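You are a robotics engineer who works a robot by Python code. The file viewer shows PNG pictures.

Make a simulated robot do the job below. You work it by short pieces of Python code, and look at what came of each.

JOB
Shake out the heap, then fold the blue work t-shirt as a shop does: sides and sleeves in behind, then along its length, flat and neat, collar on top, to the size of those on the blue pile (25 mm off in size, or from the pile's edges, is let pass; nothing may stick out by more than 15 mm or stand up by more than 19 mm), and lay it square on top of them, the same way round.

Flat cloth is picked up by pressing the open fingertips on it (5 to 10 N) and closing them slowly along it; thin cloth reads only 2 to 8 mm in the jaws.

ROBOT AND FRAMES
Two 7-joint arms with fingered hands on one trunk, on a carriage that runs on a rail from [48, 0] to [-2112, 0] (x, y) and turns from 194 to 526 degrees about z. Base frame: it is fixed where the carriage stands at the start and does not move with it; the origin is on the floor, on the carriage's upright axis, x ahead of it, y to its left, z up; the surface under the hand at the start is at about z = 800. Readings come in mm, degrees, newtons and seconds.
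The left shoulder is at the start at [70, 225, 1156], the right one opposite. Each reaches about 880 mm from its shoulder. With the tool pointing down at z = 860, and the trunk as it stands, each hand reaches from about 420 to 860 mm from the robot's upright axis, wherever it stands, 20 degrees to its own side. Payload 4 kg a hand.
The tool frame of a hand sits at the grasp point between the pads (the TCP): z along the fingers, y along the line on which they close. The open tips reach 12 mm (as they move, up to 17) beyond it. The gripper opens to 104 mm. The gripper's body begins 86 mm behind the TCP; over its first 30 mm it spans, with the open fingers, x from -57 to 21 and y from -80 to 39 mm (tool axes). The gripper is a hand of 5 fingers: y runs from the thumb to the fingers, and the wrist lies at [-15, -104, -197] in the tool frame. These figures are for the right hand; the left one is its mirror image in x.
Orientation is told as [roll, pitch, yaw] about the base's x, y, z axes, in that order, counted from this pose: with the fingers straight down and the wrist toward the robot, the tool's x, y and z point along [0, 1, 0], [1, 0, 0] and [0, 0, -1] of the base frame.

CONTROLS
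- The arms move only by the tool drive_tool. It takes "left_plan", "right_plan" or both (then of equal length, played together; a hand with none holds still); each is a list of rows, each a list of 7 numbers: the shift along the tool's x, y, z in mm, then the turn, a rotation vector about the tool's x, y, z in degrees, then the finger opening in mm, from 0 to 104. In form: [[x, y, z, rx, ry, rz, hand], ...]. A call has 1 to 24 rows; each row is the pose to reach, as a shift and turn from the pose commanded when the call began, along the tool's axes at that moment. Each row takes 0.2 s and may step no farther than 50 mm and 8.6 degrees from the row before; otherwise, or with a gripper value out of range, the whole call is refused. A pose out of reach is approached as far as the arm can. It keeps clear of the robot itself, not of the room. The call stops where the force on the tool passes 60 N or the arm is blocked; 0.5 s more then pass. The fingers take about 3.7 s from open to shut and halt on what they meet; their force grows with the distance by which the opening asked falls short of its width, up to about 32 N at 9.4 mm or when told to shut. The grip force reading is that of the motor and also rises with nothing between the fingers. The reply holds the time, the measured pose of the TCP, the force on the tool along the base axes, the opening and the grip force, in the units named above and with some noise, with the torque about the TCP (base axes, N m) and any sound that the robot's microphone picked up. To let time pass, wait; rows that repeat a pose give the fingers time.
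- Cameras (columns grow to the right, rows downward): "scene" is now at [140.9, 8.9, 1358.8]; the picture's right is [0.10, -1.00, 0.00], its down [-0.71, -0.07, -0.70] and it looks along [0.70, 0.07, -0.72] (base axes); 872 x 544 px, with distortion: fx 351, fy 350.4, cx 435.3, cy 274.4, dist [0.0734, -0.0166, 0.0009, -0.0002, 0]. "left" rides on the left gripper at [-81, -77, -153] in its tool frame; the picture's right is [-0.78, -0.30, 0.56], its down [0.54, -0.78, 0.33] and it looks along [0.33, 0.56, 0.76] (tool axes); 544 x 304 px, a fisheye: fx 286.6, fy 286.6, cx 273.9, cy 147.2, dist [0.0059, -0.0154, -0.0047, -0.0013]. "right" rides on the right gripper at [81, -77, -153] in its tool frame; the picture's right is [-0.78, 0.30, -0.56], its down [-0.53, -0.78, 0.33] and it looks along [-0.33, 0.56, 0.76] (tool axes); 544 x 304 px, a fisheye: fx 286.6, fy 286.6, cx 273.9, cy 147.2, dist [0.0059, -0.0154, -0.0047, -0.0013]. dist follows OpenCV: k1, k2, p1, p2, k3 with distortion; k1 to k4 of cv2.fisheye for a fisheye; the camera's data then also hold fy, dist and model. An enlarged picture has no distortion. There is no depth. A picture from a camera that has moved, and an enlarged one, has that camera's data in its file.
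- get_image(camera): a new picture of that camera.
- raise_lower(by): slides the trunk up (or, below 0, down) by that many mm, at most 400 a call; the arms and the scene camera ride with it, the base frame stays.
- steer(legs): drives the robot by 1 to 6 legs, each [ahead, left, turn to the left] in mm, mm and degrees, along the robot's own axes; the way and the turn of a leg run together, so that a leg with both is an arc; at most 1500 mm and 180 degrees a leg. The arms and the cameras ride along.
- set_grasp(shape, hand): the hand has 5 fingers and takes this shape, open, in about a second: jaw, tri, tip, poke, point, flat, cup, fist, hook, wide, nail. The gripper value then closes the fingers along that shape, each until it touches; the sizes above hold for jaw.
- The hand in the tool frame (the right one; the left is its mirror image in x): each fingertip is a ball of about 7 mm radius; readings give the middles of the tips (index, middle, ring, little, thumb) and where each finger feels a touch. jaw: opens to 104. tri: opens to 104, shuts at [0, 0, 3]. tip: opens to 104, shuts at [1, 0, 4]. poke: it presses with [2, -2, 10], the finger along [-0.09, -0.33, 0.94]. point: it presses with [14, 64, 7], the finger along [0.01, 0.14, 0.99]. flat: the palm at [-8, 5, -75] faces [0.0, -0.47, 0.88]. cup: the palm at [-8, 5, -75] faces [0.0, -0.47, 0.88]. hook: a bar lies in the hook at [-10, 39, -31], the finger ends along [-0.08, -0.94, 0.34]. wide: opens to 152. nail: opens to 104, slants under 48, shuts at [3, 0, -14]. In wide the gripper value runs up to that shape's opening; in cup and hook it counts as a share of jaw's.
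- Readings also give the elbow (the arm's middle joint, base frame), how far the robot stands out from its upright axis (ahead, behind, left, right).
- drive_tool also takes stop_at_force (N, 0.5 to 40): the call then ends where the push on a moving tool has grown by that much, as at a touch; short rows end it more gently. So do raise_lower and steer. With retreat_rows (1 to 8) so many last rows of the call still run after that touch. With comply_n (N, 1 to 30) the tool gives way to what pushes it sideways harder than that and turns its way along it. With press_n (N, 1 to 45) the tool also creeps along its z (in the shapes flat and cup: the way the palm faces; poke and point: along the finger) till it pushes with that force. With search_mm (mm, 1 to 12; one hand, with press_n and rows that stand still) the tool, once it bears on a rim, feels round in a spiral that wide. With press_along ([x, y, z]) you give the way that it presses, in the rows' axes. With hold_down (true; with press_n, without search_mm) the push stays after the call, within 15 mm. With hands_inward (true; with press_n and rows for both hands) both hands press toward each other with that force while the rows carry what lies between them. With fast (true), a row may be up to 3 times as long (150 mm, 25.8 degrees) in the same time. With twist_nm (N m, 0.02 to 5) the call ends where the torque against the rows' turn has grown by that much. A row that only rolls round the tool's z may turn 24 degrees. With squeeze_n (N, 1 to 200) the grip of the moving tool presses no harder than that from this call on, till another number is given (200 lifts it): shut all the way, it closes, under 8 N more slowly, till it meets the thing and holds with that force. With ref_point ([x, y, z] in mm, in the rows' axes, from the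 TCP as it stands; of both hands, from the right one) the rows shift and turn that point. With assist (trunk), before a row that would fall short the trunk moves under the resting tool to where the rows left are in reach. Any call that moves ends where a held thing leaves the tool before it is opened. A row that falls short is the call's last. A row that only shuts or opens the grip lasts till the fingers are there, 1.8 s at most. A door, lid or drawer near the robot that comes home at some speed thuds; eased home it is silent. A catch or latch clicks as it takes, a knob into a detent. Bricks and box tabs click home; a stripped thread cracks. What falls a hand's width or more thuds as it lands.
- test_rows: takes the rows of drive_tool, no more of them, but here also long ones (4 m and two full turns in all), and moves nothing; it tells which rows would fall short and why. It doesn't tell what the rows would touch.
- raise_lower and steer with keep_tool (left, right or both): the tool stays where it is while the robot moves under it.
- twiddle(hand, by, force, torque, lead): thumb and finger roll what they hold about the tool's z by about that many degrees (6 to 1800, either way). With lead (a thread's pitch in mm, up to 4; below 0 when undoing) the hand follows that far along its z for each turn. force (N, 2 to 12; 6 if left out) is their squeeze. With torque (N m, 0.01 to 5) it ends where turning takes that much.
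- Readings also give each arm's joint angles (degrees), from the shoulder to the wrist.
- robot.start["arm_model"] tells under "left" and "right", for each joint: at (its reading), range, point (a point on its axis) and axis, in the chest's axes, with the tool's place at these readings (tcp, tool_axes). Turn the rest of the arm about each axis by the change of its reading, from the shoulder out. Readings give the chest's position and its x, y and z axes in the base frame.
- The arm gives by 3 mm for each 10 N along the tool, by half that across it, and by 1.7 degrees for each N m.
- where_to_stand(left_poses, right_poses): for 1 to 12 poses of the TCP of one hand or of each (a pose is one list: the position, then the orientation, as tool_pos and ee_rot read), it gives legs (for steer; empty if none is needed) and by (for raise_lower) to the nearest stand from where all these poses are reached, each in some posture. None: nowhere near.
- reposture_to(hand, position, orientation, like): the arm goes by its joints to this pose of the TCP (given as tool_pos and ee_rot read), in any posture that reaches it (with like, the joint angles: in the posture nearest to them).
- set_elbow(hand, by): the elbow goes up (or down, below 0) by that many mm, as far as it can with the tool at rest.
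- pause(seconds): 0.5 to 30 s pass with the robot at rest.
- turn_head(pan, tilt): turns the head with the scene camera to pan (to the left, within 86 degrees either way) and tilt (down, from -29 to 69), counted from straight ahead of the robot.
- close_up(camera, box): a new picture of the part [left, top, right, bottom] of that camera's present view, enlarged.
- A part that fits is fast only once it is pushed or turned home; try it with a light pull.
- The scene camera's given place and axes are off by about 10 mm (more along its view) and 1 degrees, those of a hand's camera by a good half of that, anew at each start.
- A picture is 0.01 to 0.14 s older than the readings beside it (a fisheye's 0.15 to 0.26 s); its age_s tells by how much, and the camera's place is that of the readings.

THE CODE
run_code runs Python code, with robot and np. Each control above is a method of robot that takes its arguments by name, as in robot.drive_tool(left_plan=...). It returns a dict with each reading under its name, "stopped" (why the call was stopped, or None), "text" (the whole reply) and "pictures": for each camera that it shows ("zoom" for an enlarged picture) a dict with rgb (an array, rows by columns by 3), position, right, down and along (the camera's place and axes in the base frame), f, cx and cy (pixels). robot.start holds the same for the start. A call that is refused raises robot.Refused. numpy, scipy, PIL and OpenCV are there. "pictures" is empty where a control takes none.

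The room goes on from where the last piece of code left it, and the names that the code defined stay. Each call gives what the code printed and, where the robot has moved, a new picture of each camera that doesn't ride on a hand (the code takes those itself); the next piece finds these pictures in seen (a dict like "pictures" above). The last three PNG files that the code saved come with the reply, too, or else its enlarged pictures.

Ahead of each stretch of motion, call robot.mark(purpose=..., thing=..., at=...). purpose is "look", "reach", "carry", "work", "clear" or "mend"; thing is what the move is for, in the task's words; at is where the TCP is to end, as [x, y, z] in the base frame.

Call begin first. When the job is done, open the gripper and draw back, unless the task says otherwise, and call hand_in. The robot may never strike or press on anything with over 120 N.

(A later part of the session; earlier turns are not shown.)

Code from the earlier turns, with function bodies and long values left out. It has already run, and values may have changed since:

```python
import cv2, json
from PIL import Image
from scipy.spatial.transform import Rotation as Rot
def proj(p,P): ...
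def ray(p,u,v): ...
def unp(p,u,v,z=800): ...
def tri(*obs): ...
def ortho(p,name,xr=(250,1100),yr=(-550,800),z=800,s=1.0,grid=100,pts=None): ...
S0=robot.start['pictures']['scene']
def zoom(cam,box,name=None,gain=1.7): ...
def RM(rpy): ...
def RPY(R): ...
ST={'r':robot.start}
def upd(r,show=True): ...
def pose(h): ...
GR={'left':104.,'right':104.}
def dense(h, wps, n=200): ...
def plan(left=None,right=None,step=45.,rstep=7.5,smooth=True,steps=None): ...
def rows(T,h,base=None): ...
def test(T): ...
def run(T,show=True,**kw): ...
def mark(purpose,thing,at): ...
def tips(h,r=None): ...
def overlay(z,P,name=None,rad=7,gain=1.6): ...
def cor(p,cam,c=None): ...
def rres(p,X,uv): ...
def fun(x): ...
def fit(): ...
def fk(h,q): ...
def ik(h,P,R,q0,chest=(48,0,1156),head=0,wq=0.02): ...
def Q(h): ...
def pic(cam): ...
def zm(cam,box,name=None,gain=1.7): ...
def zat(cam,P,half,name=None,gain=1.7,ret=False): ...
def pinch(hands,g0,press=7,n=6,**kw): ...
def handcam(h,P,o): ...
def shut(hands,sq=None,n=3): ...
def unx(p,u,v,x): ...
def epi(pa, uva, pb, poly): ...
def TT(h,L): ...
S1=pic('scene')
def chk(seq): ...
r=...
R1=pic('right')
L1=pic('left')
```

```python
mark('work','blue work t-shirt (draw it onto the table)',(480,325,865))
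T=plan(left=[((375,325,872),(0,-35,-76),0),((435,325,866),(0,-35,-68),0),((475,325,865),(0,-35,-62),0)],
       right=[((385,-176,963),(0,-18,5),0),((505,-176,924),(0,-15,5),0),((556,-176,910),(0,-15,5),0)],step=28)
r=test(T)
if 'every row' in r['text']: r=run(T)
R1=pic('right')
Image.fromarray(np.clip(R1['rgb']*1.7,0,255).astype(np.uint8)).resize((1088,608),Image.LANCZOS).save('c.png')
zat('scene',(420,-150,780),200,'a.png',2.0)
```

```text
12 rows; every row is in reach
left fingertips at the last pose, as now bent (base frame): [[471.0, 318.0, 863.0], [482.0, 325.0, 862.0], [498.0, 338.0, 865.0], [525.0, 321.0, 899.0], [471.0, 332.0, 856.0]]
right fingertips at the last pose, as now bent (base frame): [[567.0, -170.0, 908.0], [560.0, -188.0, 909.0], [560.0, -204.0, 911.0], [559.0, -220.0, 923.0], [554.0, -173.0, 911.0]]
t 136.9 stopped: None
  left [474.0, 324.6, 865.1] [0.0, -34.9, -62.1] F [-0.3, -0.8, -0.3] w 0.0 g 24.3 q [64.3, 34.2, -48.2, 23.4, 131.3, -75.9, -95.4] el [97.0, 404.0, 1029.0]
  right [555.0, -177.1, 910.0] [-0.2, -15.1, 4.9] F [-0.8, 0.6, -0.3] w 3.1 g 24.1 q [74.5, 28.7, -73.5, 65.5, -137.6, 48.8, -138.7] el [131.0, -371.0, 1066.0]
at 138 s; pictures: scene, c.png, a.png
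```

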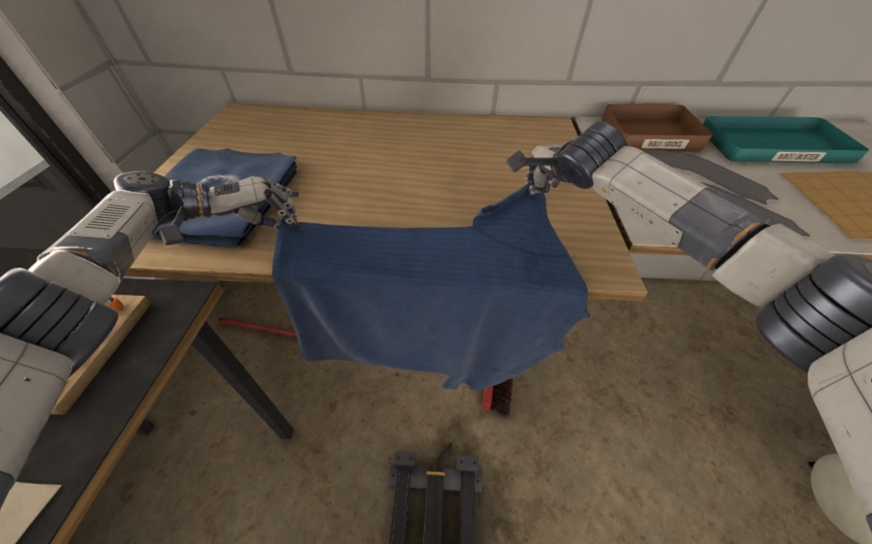

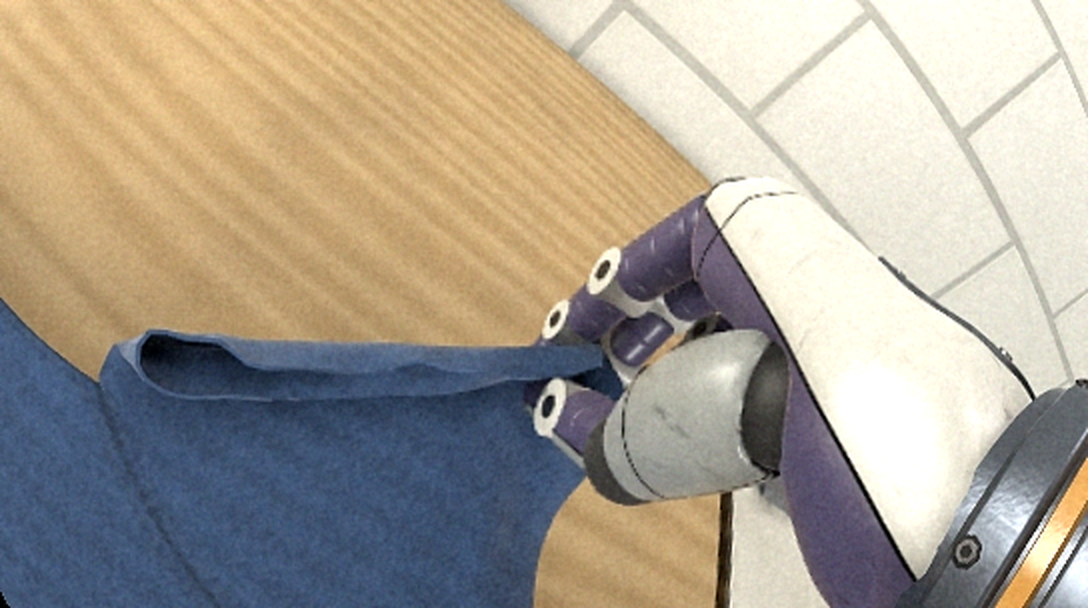

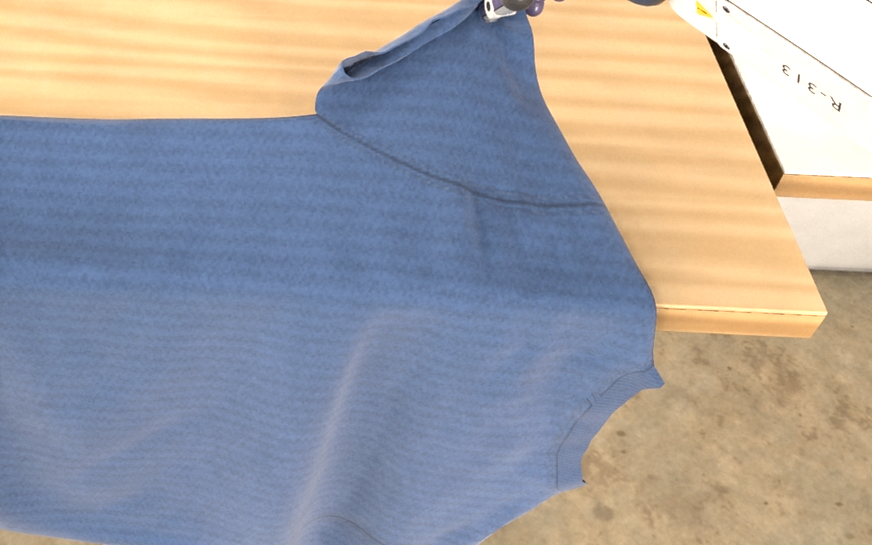

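```python
mark('work','blue work t-shirt (draw it onto the table)',(758,325,865))
r=upd(robot.steer(legs=[[284,0,0]])); print(r['robot x, y, heading'],r['chest position'])
S1=pic('scene'); ortho(S1,'o.png',xr=(300,1000),yr=(-450,800),z=802)
```

```text
t 140.3 stopped: None
  left [760.4, 321.7, 865.8] [0.0, -35.0, -62.4] F [0.0, -0.7, -0.1] w 0.0 g 24.1 q [64.3, 34.2, -48.2, 23.5, 131.3, -75.9, -95.4] el [384.0, 403.0, 1030.0]
  right [839.8, -180.1, 909.9] [-0.2, -15.1, 4.7] F [-0.5, 0.3, -0.4] w 3.1 g 24.2 q [74.5, 28.5, -73.5, 65.2, -137.5, 48.7, -138.8] el [414.0, -371.0, 1066.0]
[47.9, -1.3, -0.2] [46.4, 0.1, 1143.1]
at 140 s; pictures: scene, o.png
```

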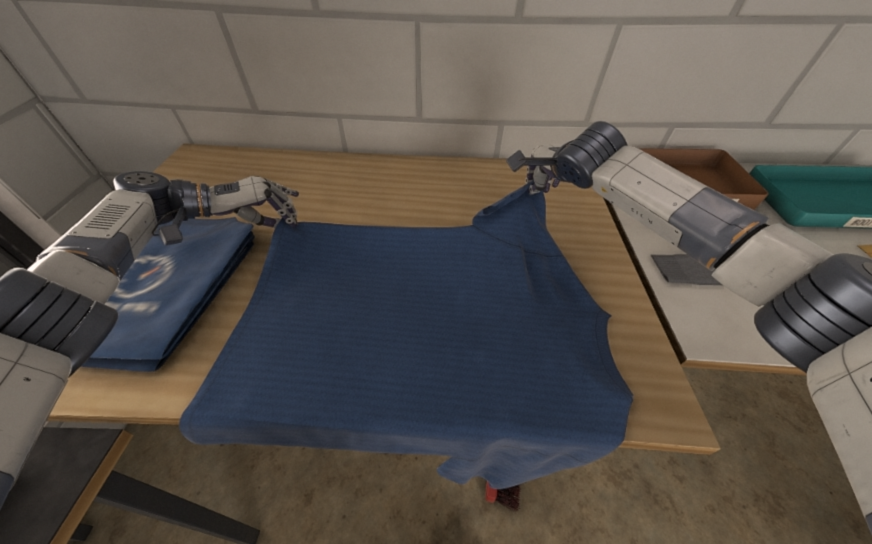

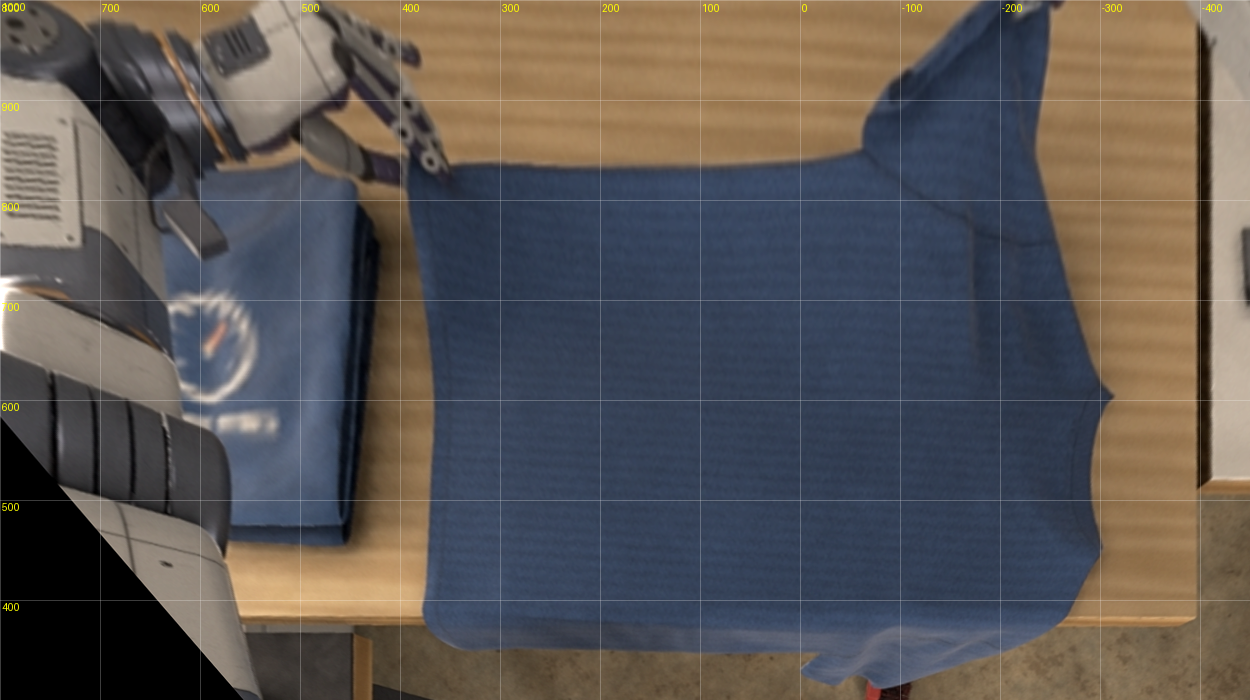

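```python
T=plan(left=[((842,322,860),(0,-38,-38),0)],right=[((955,-178,897),(0,-38,3),0)],step=20,rstep=5)
r=test(T)
if 'every row' in r['text']:
    mark('work','blue work t-shirt (draw it onto the table)',(955,-178,897))
    r=run(T)
    S1=pic('scene'); ortho(S1,'o.png',xr=(300,1100),yr=(-450,550),z=802,s=1.2)
    zat('scene',pose('left')[0],90,'a.png',2.2); zat('right',pose('right')[0],70,'b.png',2.2)
```

```text
6 rows; right hand would fall short: row 6 (row 6: joint 5 at its end (1 is at the shoulder); short by 6.0 mm and 2.0 degrees; another posture of the arm reaches the last pose; with assist the robot looks for a place from which the rows are in reach)
left fingertips at the last pose, as now bent (base frame): [[842.0, 315.0, 858.0], [850.0, 325.0, 857.0], [858.0, 344.0, 859.0], [888.0, 341.0, 894.0], [837.0, 328.0, 850.0]]
right fingertips at the last pose, as now bent (base frame): [[967.0, -171.0, 901.0], [960.0, -189.0, 898.0], [959.0, -205.0, 899.0], [953.0, -220.0, 909.0], [954.0, -174.0, 898.0]]
at 141 s; pictures: scene
```

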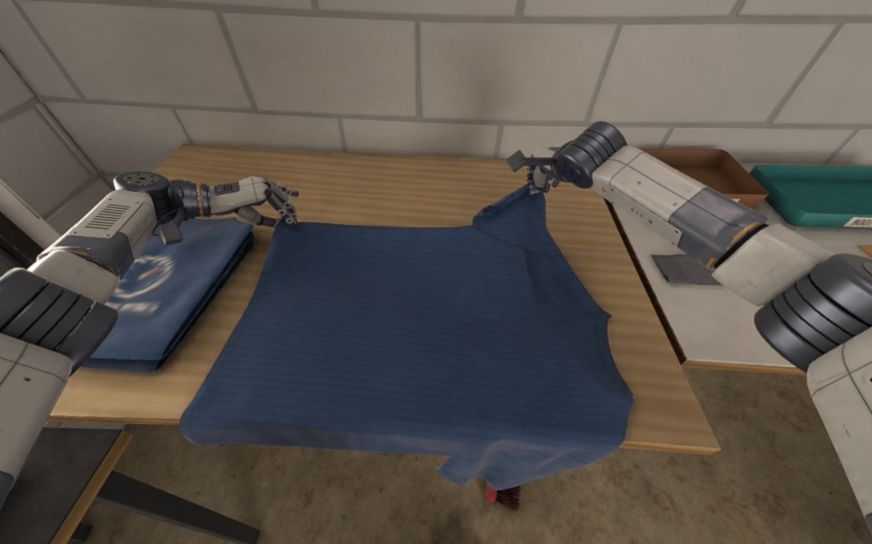

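```python
def ok(T):
    n=len(next(iter(T.values()))); idx=np.unique(np.linspace(0,n-1,min(n,24)).round().astype(int))
    t=robot.test_rows(**{h+'_plan':rows([T[h][i] for i in idx],h) for h in T})['text'].split('\n')[0]
    if 'every row' not in t: print(t[:260])
    return 'every row' in t
for o in [(5,-35,0),(10,-35,-3),(5,-32,-5),(0,-30,-5)]:
    T=plan(left=[((842,322,860),(0,-38,-38),0)],right=[((953,-178,899),o,0)],step=20,rstep=5)
    if ok(T):
        print(o); mark('work','blue work t-shirt (draw it onto the table)',(953,-178,899))
        r=run(T)
        S1=pic('scene'); ortho(S1,'o.png',xr=(300,1100),yr=(-450,550),z=802,s=1.2)
        zat('scene',pose('left')[0],90,'a.png',2.2); zat('right',pose('right')[0],70,'b.png',2.2)
        break
```

```text
(5, -35, 0)
t 142.6 stopped: None
  left [842.6, 321.7, 860.1] [0.1, -38.0, -37.8] F [0.2, -0.4, 0.0] w 0.0 g 24.3 q [60.2, 31.7, -43.4, 30.1, 129.5, -46.5, -87.0] el [382.0, 392.0, 1008.0]
  right [953.6, -177.4, 898.6] [5.0, -34.8, 0.0] F [-0.6, 0.7, -0.5] w 3.1 g 23.8 q [74.1, 8.5, -71.9, 21.6, -149.7, 11.9, -134.3] el [444.0, -257.0, 1056.0]
at 144 s; pictures: scene, o.png, a.png, b.png
```

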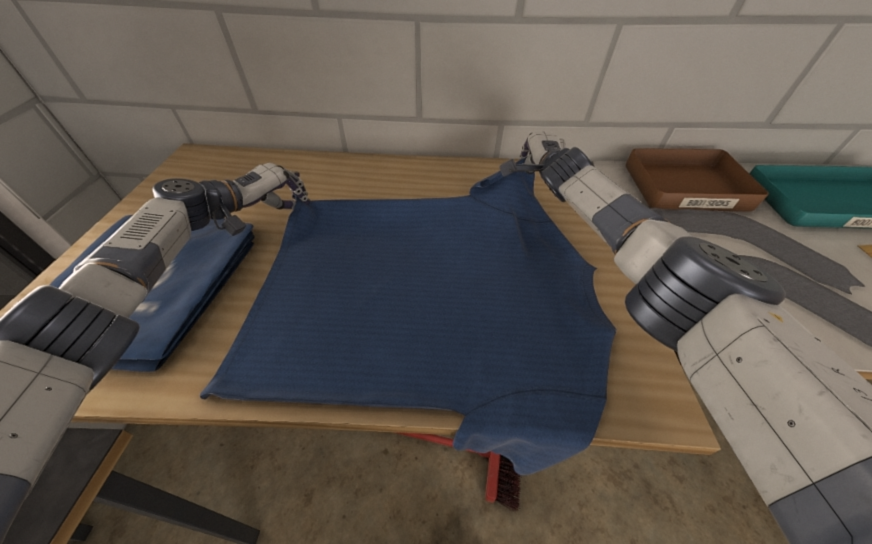

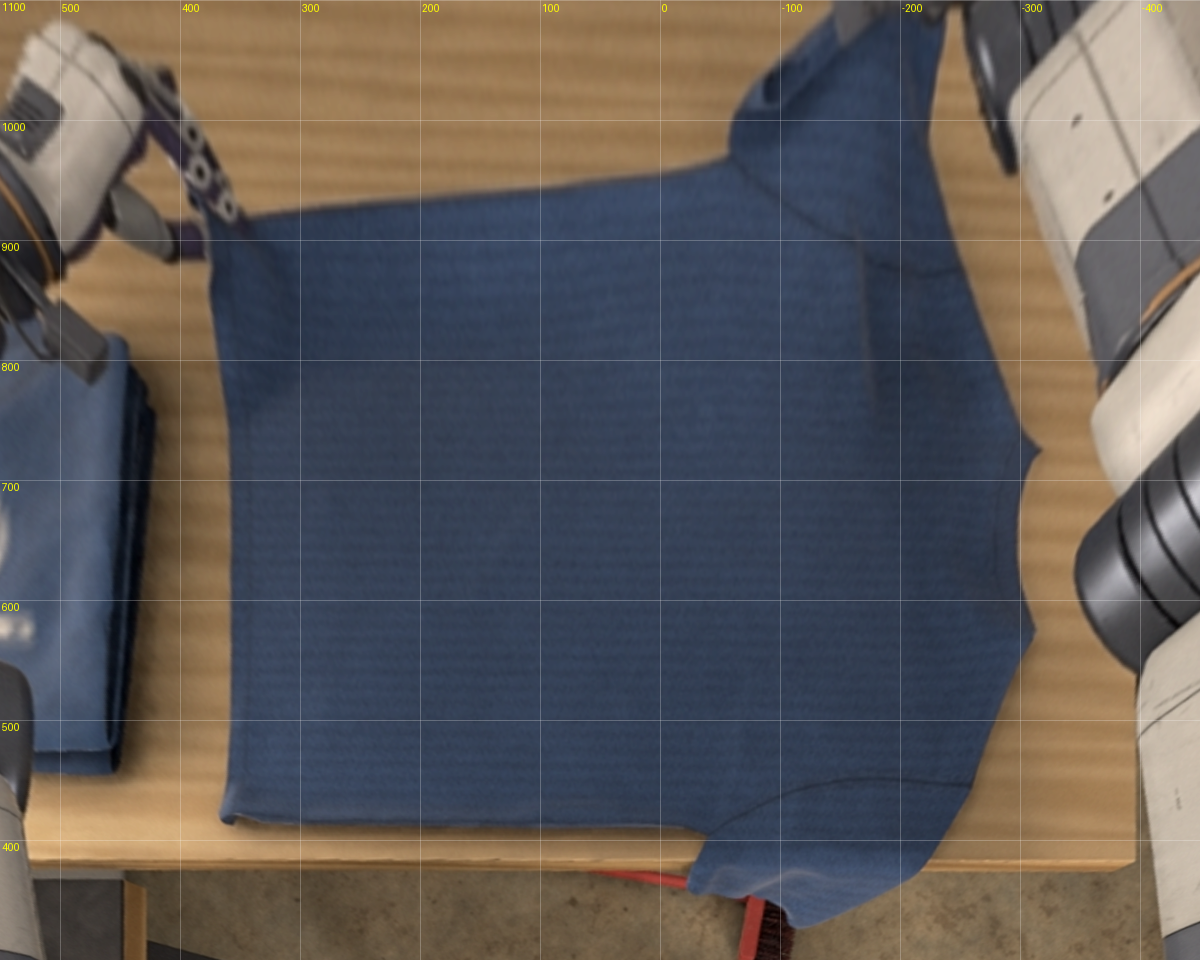

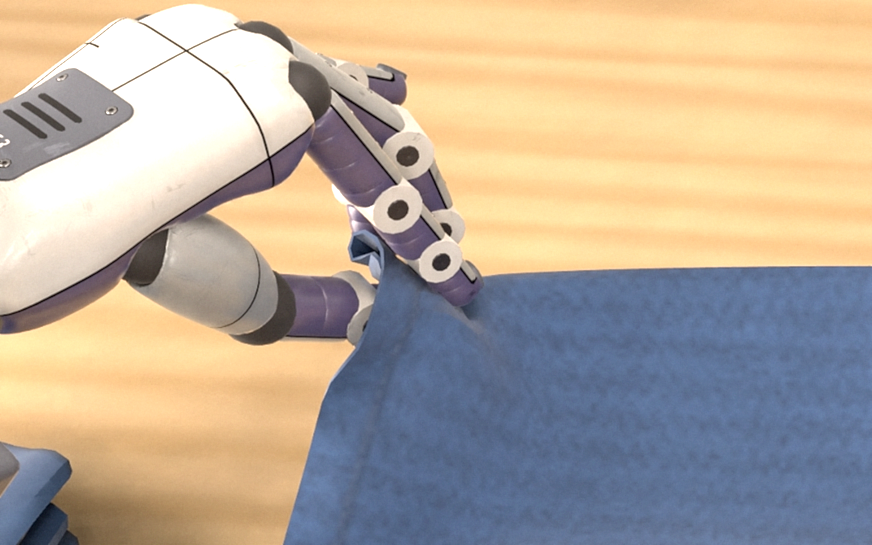

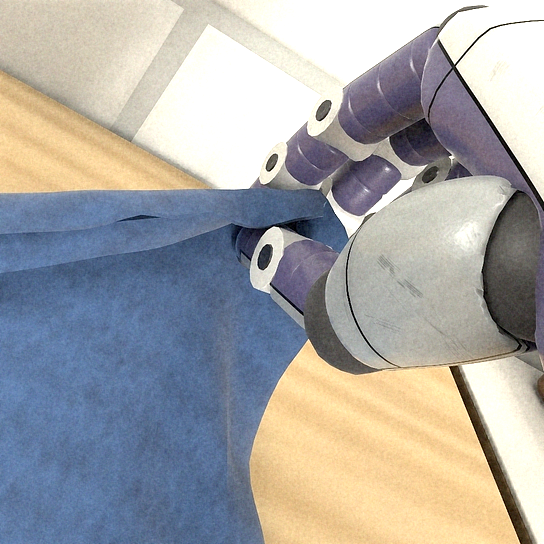

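```python
def Ry(a): return Rot.from_euler('y',a,degrees=True).as_matrix()
def Rx(a): return Rot.from_euler('x',a,degrees=True).as_matrix()
def Rz(a): return Rot.from_euler('z',a,degrees=True).as_matrix()
T=plan(left=[((820,322,872),Ry(-5)@RM((0,-35,-48)),0),((783,322,878),Ry(-15)@RM((0,-30,-62)),0),((748,322,862),Ry(-25)@RM((0,-27,-76)),0),((729,322,840),Ry(-30)@RM((0,-25,-83)),0),((724,322,829),Ry(-30)@RM((0,-25,-85)),0)],
       right=[((890,-178,948),(3,-27,0),0),((785,-178,972),(0,-22,3),0),((680,-178,928),(0,-22,5),0),((620,-178,858),(0,-25,5),0),((606,-178,829),(0,-25,5),0)],step=30,rstep=5)
if ok(T):
    mark('work','blue work t-shirt (fold the far side and sleeve in)',(606,-178,829))
    r=run(T)
    S1=pic('scene'); ortho(S1,'o.png',xr=(300,900),yr=(-450,550),z=803,s=1.2)
    zat('scene',pose('left')[0],90,'a.png',2.2); zat('scene',(690,-190,810),150,'b.png',2.2)
```

```text
right hand would fall short: row 13, 14, 15, 16, 17 (row 13: joint 5 at its end (1 is at the shoulder); short by 9.0 mm and 0.0 degrees; another posture of the arm reaches the last pose; with assist the robot looks for a place from which the rows are in reach)
at 144 s; pictures: scene
```

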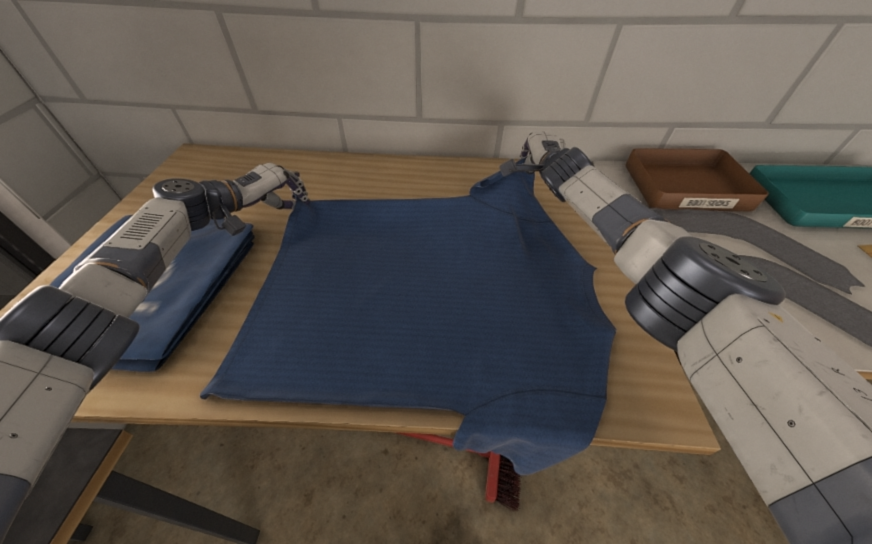

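```python
LW=[((820,322,872),Ry(-5)@RM((0,-35,-48)),0),((783,322,878),Ry(-15)@RM((0,-30,-62)),0),((748,322,862),Ry(-25)@RM((0,-27,-76)),0),((729,322,840),Ry(-30)@RM((0,-25,-83)),0),((724,322,829),Ry(-30)@RM((0,-25,-85)),0)]
for o in [(8,-20,0),(8,-15,0),(5,-10,0)]:
    T=plan(left=LW,right=[((890,-178,948),(5,-27,0),0),((785,-178,972),o,0),((680,-178,928),o,0),((620,-178,858),o,0),((606,-178,829),o,0)],step=30,rstep=5)
    if ok(T):
        print(o); mark('work','blue work t-shirt (fold the far side and sleeve in)',(606,-178,829))
        r=run(T)
        S1=pic('scene'); ortho(S1,'o.png',xr=(300,900),yr=(-450,550),z=803,s=1.2)
        zat('scene',pose('left')[0],90,'a.png',2.2); zat('scene',(690,-190,810),150,'b.png',2.2)
        break
```

```text
right hand would fall short: row 15, 16, 17 (row 15: joint 5 at its end (1 is at the shoulder); short by 14.0 mm and 0.0 degrees; another posture of the arm reaches the last pose; with assist the robot looks for a place from which the rows are in reach)
(8, -15, 0)
t 148.1 stopped: None
  left [724.1, 323.3, 829.2] [33.1, -23.7, -99.1] F [0.1, -0.4, 0.3] w 0.0 g 24.0 q [55.5, 39.8, -44.9, 38.1, 127.2, -78.5, -126.8] el [348.0, 431.0, 1002.0]
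  right [605.0, -178.8, 828.3] [8.1, -15.2, -0.2] F [-0.1, 0.7, 0.1] w 3.1 g 24.0 q [43.7, 53.1, -64.0, 118.7, -164.2, 60.6, -107.1] el [274.0, -486.0, 991.0]
at 149 s; pictures: scene, o.png, a.png, b.png
```

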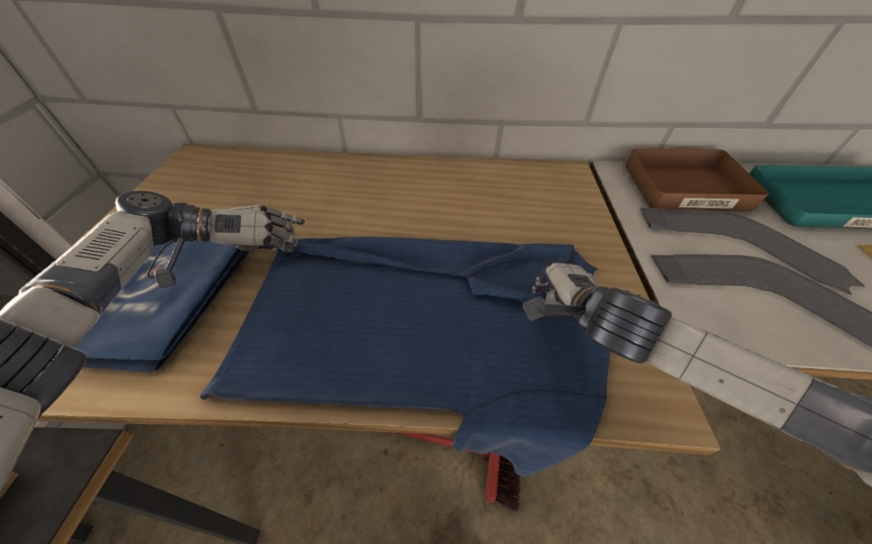

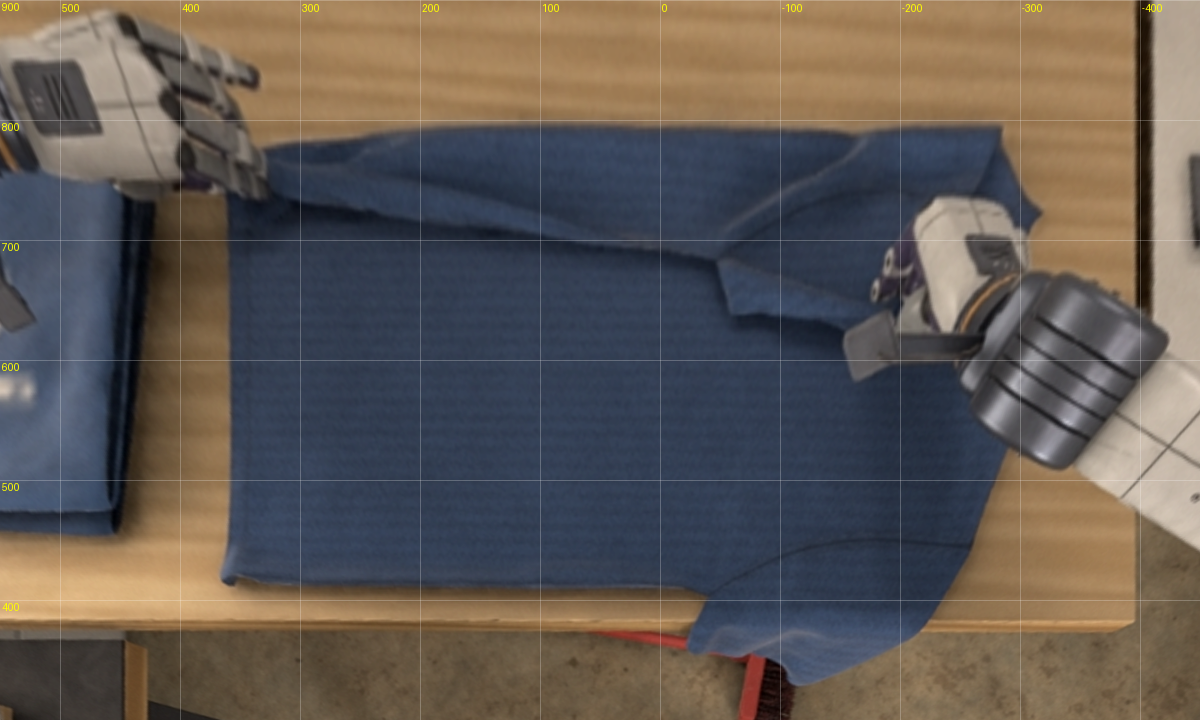

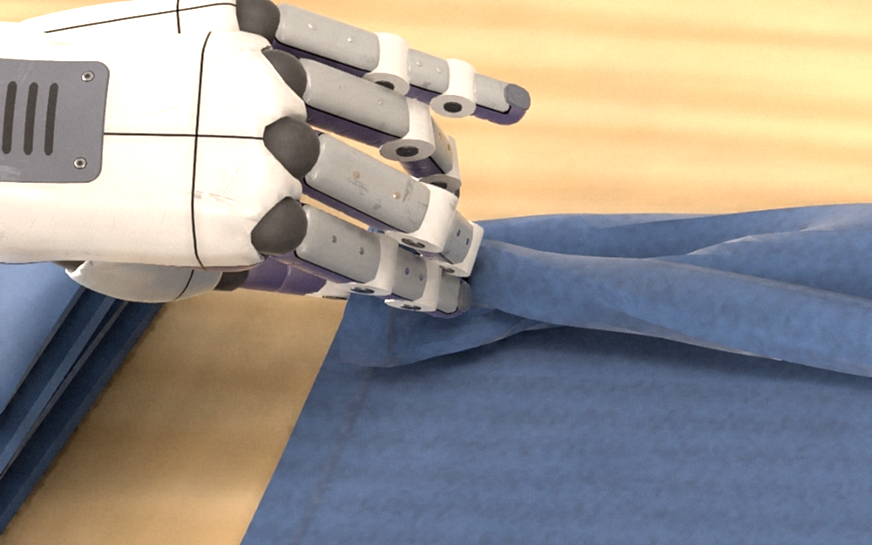

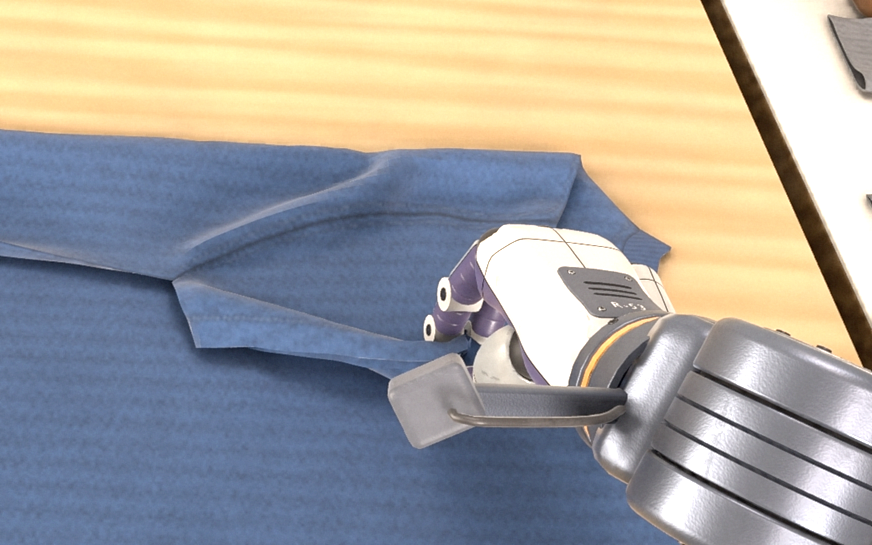

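```python
zat('left',pose('left')[0]+[0,-20,-10],75,'a.png',2.0)
L1=pic('left'); R1=pic('right')
Image.fromarray(np.clip(np.vstack([L1['rgb'],R1['rgb']])*1.7,0,255).astype(np.uint8)).resize((1088,1216),Image.LANCZOS).save('c.png')
print(tips('left').round(),tips('right').round())
```

```text
[[720. 319. 824.]
 [732. 321. 829.]
 [747. 327. 842.]
 [750. 295. 877.]
 [728. 333. 823.]] [[ 617. -172.  827.]
 [ 610. -190.  826.]
 [ 609. -206.  826.]
 [ 607. -222.  835.]
 [ 604. -175.  829.]]
at 153 s; pictures: a.png, c.png
```

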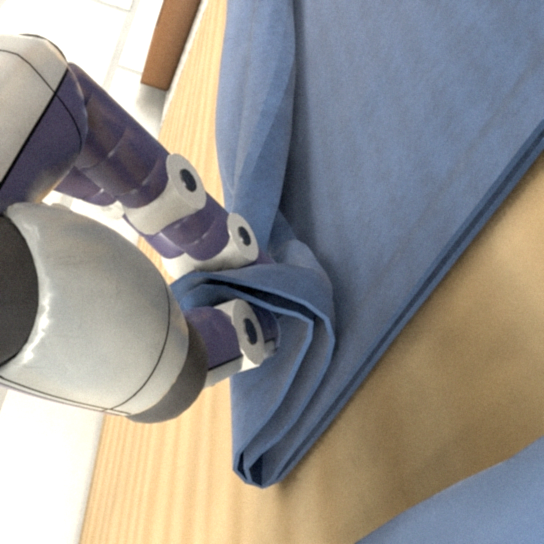

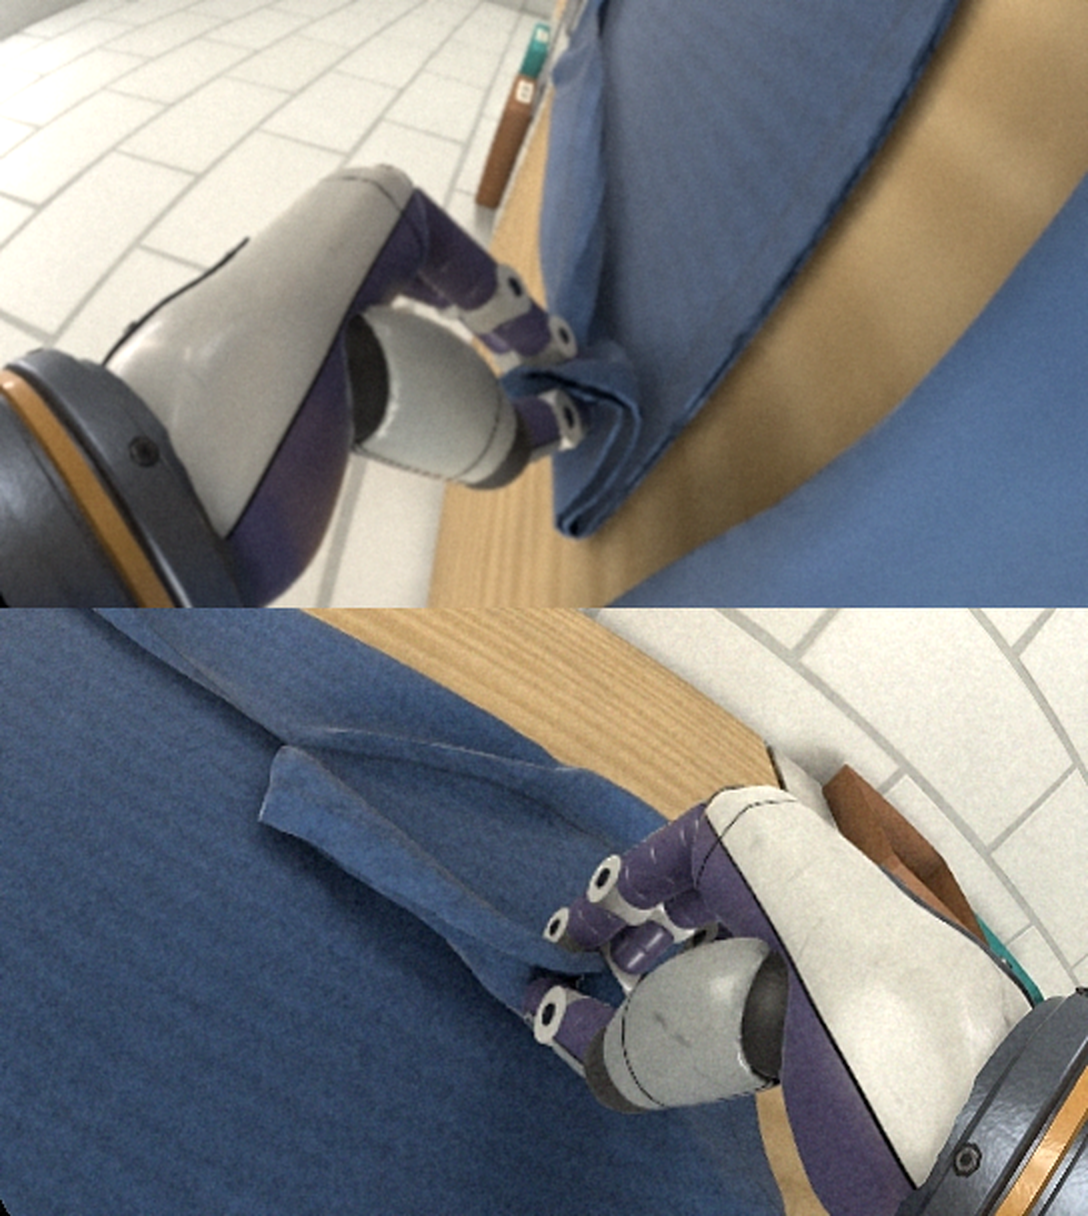

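```python
zl=zat('left',pose('left')[0]+[0,-20,-10],75)
def uny(p,u,v,y): o,d=ray(p,u,v); return o+d*(y-o[1])/d[1]
for uv in [(262,487),(245,482),(234,465),(333,320)]: print(uv,uny(zl,*uv,355).round(),unp(zl,*uv,801).round())
print('hem pts',unp(zl,543,148,801).round(),unp(zl,400,325,801).round(),unp(zl,300,462,801).round())
S1=pic('scene')
def mask_blue(rgb):
    a=rgb.astype(int); return (a[...,2]>a[...,0]+12)&(a[...,2]>a[...,1]+3)
def edges(p,z,ys,xr=(400,900)):
    out=[]
    for y in ys:
        xs=np.arange(*xr,0.5); uv=proj(p,np.c_[xs,np.full_like(xs,y),np.full_like(xs,z)]).astype(np.float32)
        c=cv2.remap(p['rgb'],uv[None,:,0],uv[None,:,1],cv2.INTER_LINEAR)[0].astype(int); m=(c[:,2]-c[:,0])>-8
        i=np.where(m)[0]; out.append((y,xs[i[0]],xs[i[-1]]) if len(i) else (y,None,None))
    return out
zs=zm('scene',[270,200,630,300])
print(edges(zs,810,[310,280,250,200,150,100,0,-100,-200,-260],(740,850)))
```

```text
(262, 487) [764. 355. 804.] [773. 350. 801.]
(245, 482) [763. 355. 810.] [787. 341. 801.]
(234, 465) [756. 355. 816.] [798. 330. 801.]
(333, 320) [692. 355. 817.] [718. 329. 801.]
hem pts [637. 353. 801.] [689. 353. 801.] [745. 357. 801.]
[(310, np.float64(740.0), np.float64(772.0)), (280, np.float64(740.0), np.float64(774.5)), (250, np.float64(740.0), np.float64(776.5)), (200, np.float64(740.0), np.float64(784.0)), (150, np.float64(740.0), np.float64(787.5)), (100, np.float64(740.0), np.float64(788.0)), (0, np.float64(740.0), np.float64(785.5)), (-100, np.float64(740.0), np.float64(784.0)), (-200, np.float64(740.0), np.float64(786.0)), (-260, np.float64(740.0), np.float64(786.5))]
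at 156 s; pictures: 260_zoom.png, 262_zoom.png
```

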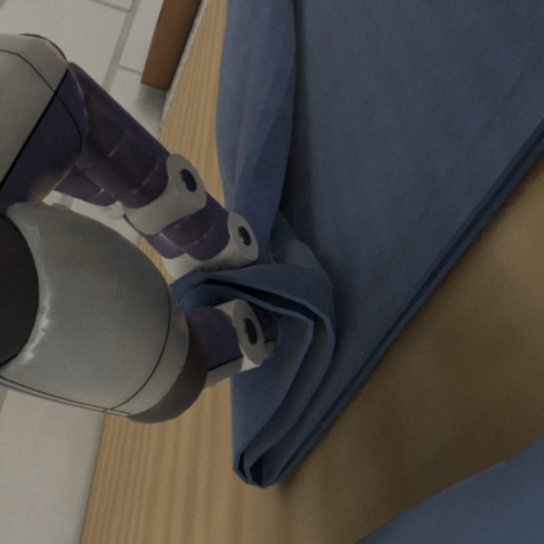

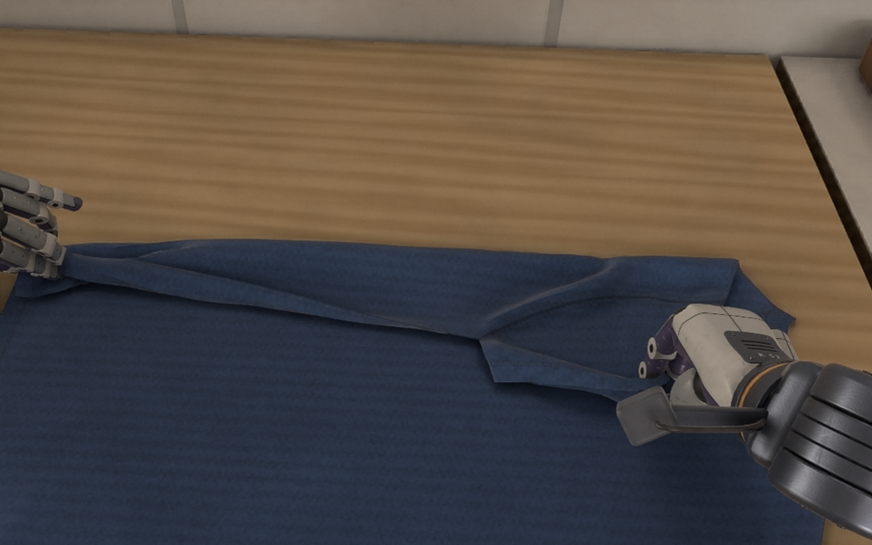

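```python
mark('work','blue work t-shirt (ease the hem fold out)',(750,324,832))
PL,RL=pose('left'); PR,RR=pose('right')
r=run(plan(left=[((740,325,840),None,0),((752,325,833),None,0)],right=[((604,-179,825),None,0),((603,-179,823),None,0)],step=10,smooth=False),show=False)
mark('clear','blue work t-shirt (let the far side go)',(690,340,850))
r=robot.drive_tool(left_plan=[[0,0,0,0,0,0,30.]],right_plan=[[0,0,0,0,0,0,28.]]); upd(r); GR.update(left=30.,right=28.)
zat('left',pose('left')[0]+[0,-20,-10],75,'a.png',2.0); zat('scene',pose('left')[0]+[0,-50,0],110,'b.png',2.2); zat('right',pose('right')[0],75,'c.png',2.0)
print(tips('left').round())
```

```text
t 158.7 stopped: None
  left [751.4, 324.2, 832.6] [33.1, -23.8, -99.2] F [0.1, 0.0, 0.1] w 31.6 g 6.8 q [66.1, 28.4, -37.6, 11.5, 115.1, -87.7, -135.8] el [403.1, 376.0, 1036.0]
  right [604.1, -179.9, 824.4] [8.1, -14.7, 0.3] F [0.2, 0.2, -0.1] w 28.8 g 0.2 q [39.2, 51.9, -59.1, 118.2, -163.9, 60.5, -110.9] el [265.0, -482.0, 979.0]
[[745. 303. 835.]
 [759. 303. 845.]
 [773. 308. 855.]
 [780. 312. 872.]
 [757. 343. 822.]]
at 160 s; pictures: scene, a.png, b.png, c.png
```

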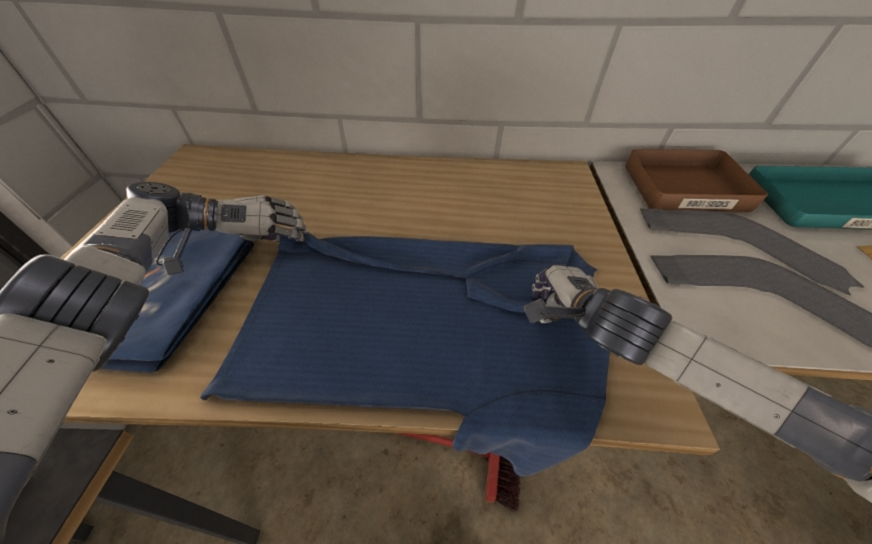

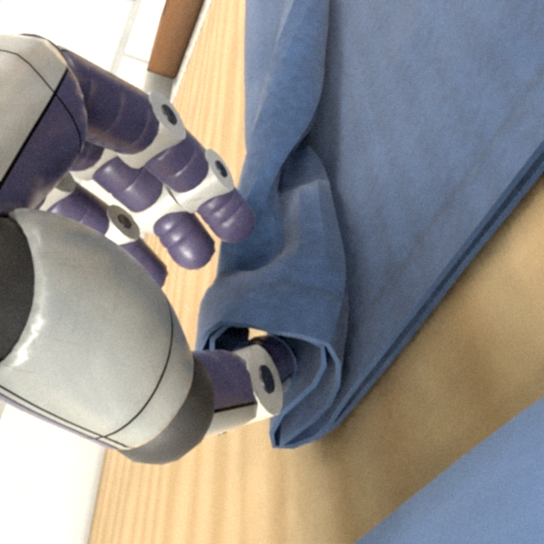

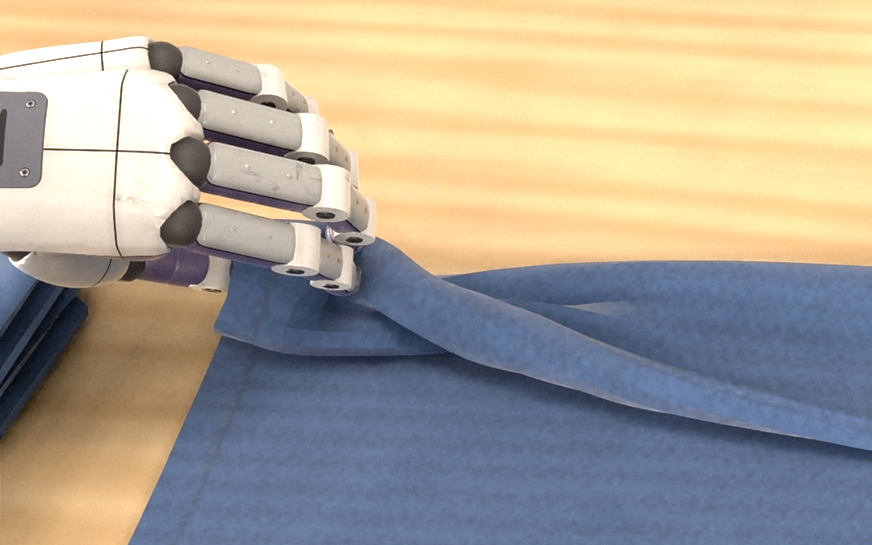

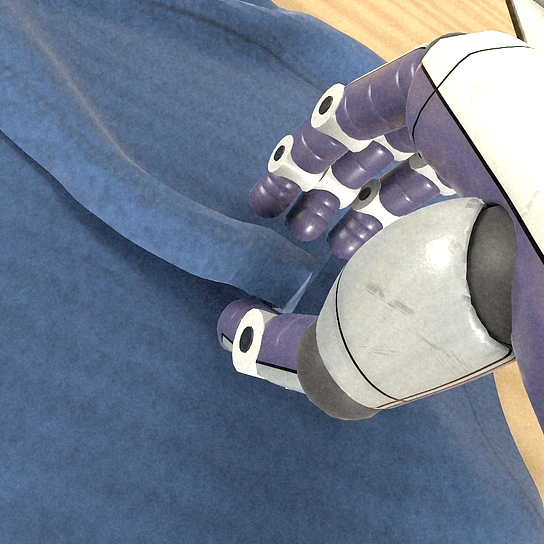

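```python
mark('work','blue work t-shirt (unroll the hem corner)',(640,325,850))
T=plan(left=[((715,318,838),None,34),((670,316,840),None,34),((632,320,840),None,34)],
       right=[((592,-180,838),None,34),((575,-180,870),(8,-8,0),40),((560,-180,900),(5,0,0),44)],step=15)
if ok(T): r=run(T)
zat('left',pose('left')[0]+[30,-20,-10],95,'a.png',2.0); zat('scene',(690,250,815),130,'b.png',2.2)
```

```text
t 162.1 stopped: None
  left [632.1, 320.4, 840.3] [33.1, -23.8, -99.1] F [0.2, 0.2, -0.2] w 33.3 g 0.1 q [30.8, 52.0, -25.7, 72.2, 123.4, -71.6, -115.0] el [244.0, 487.0, 969.0]
  right [559.2, -179.5, 900.4] [4.9, 0.1, -0.2] F [0.1, -0.4, -0.4] w 43.4 g 0.2 q [52.8, 51.7, -55.9, 124.7, -137.5, 83.9, -116.6] el [301.0, -482.0, 1019.0]
at 162 s; pictures: scene, a.png, b.png
```

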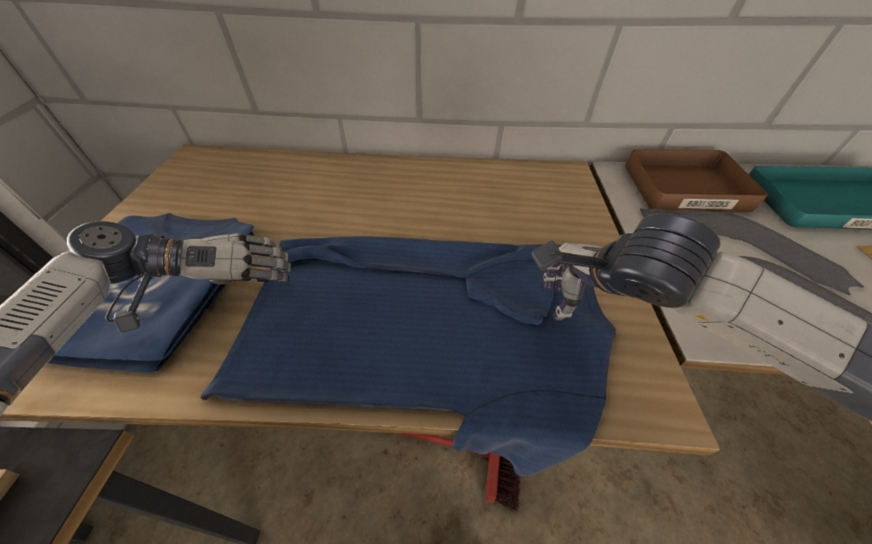

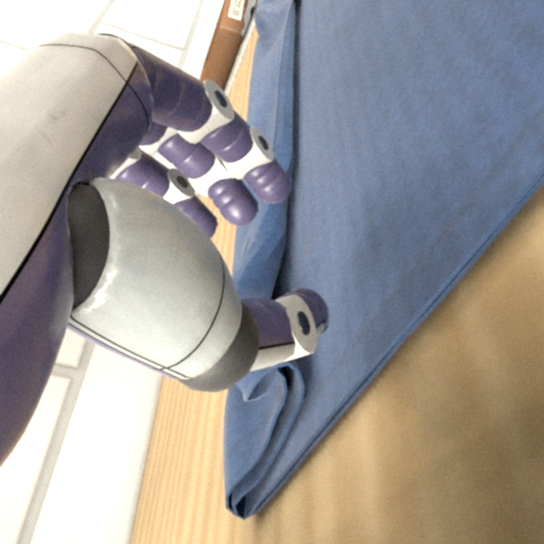

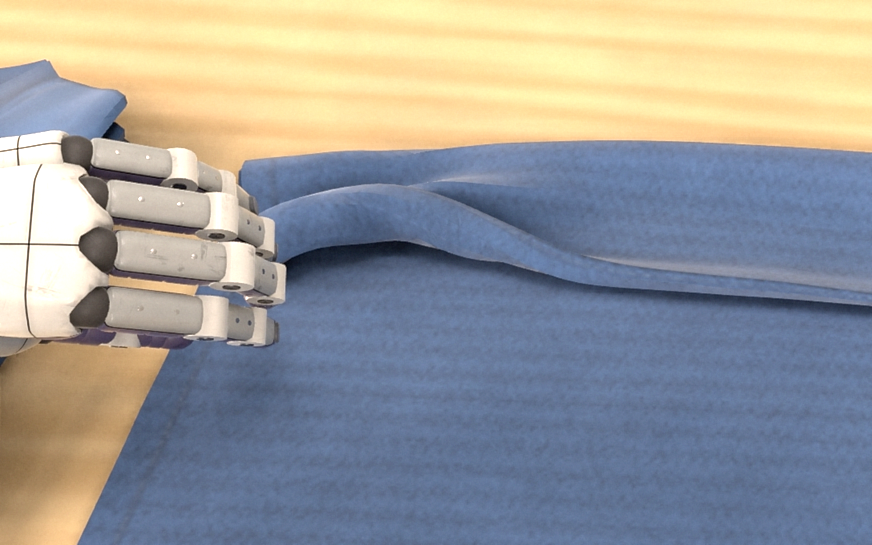

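```python
mark('mend','blue work t-shirt (curled hem corner)',(680,335,900))
T=plan(left=[((640,330,885),Ry(-18)@RM((0,-18,-60)),40),((670,340,905),(0,-8,-10),44)],step=30,rstep=7.5)
if ok(T): r=run(T)
Zl=zat('left',(700,320,810),85,'a.png',1.8); Zs=zat('scene',(700,290,815),95,'b.png',2.2)
```

```text
t 165.1 stopped: None
  left [670.0, 340.1, 905.6] [-0.1, -8.0, -10.1] F [0.1, -0.3, -0.1] w 43.1 g 0.1 q [48.5, 61.4, -45.3, 99.6, 56.6, -57.1, 22.8] el [259.0, 516.0, 1040.0]
  right [559.4, -179.8, 900.3] [4.9, 0.1, -0.2] F [-0.3, 0.0, -0.1] w 43.4 g 0.1 q [52.8, 51.7, -55.9, 124.6, -137.6, 83.8, -116.7] el [301.0, -482.0, 1019.0]
at 165 s; pictures: scene, a.png, b.png
```

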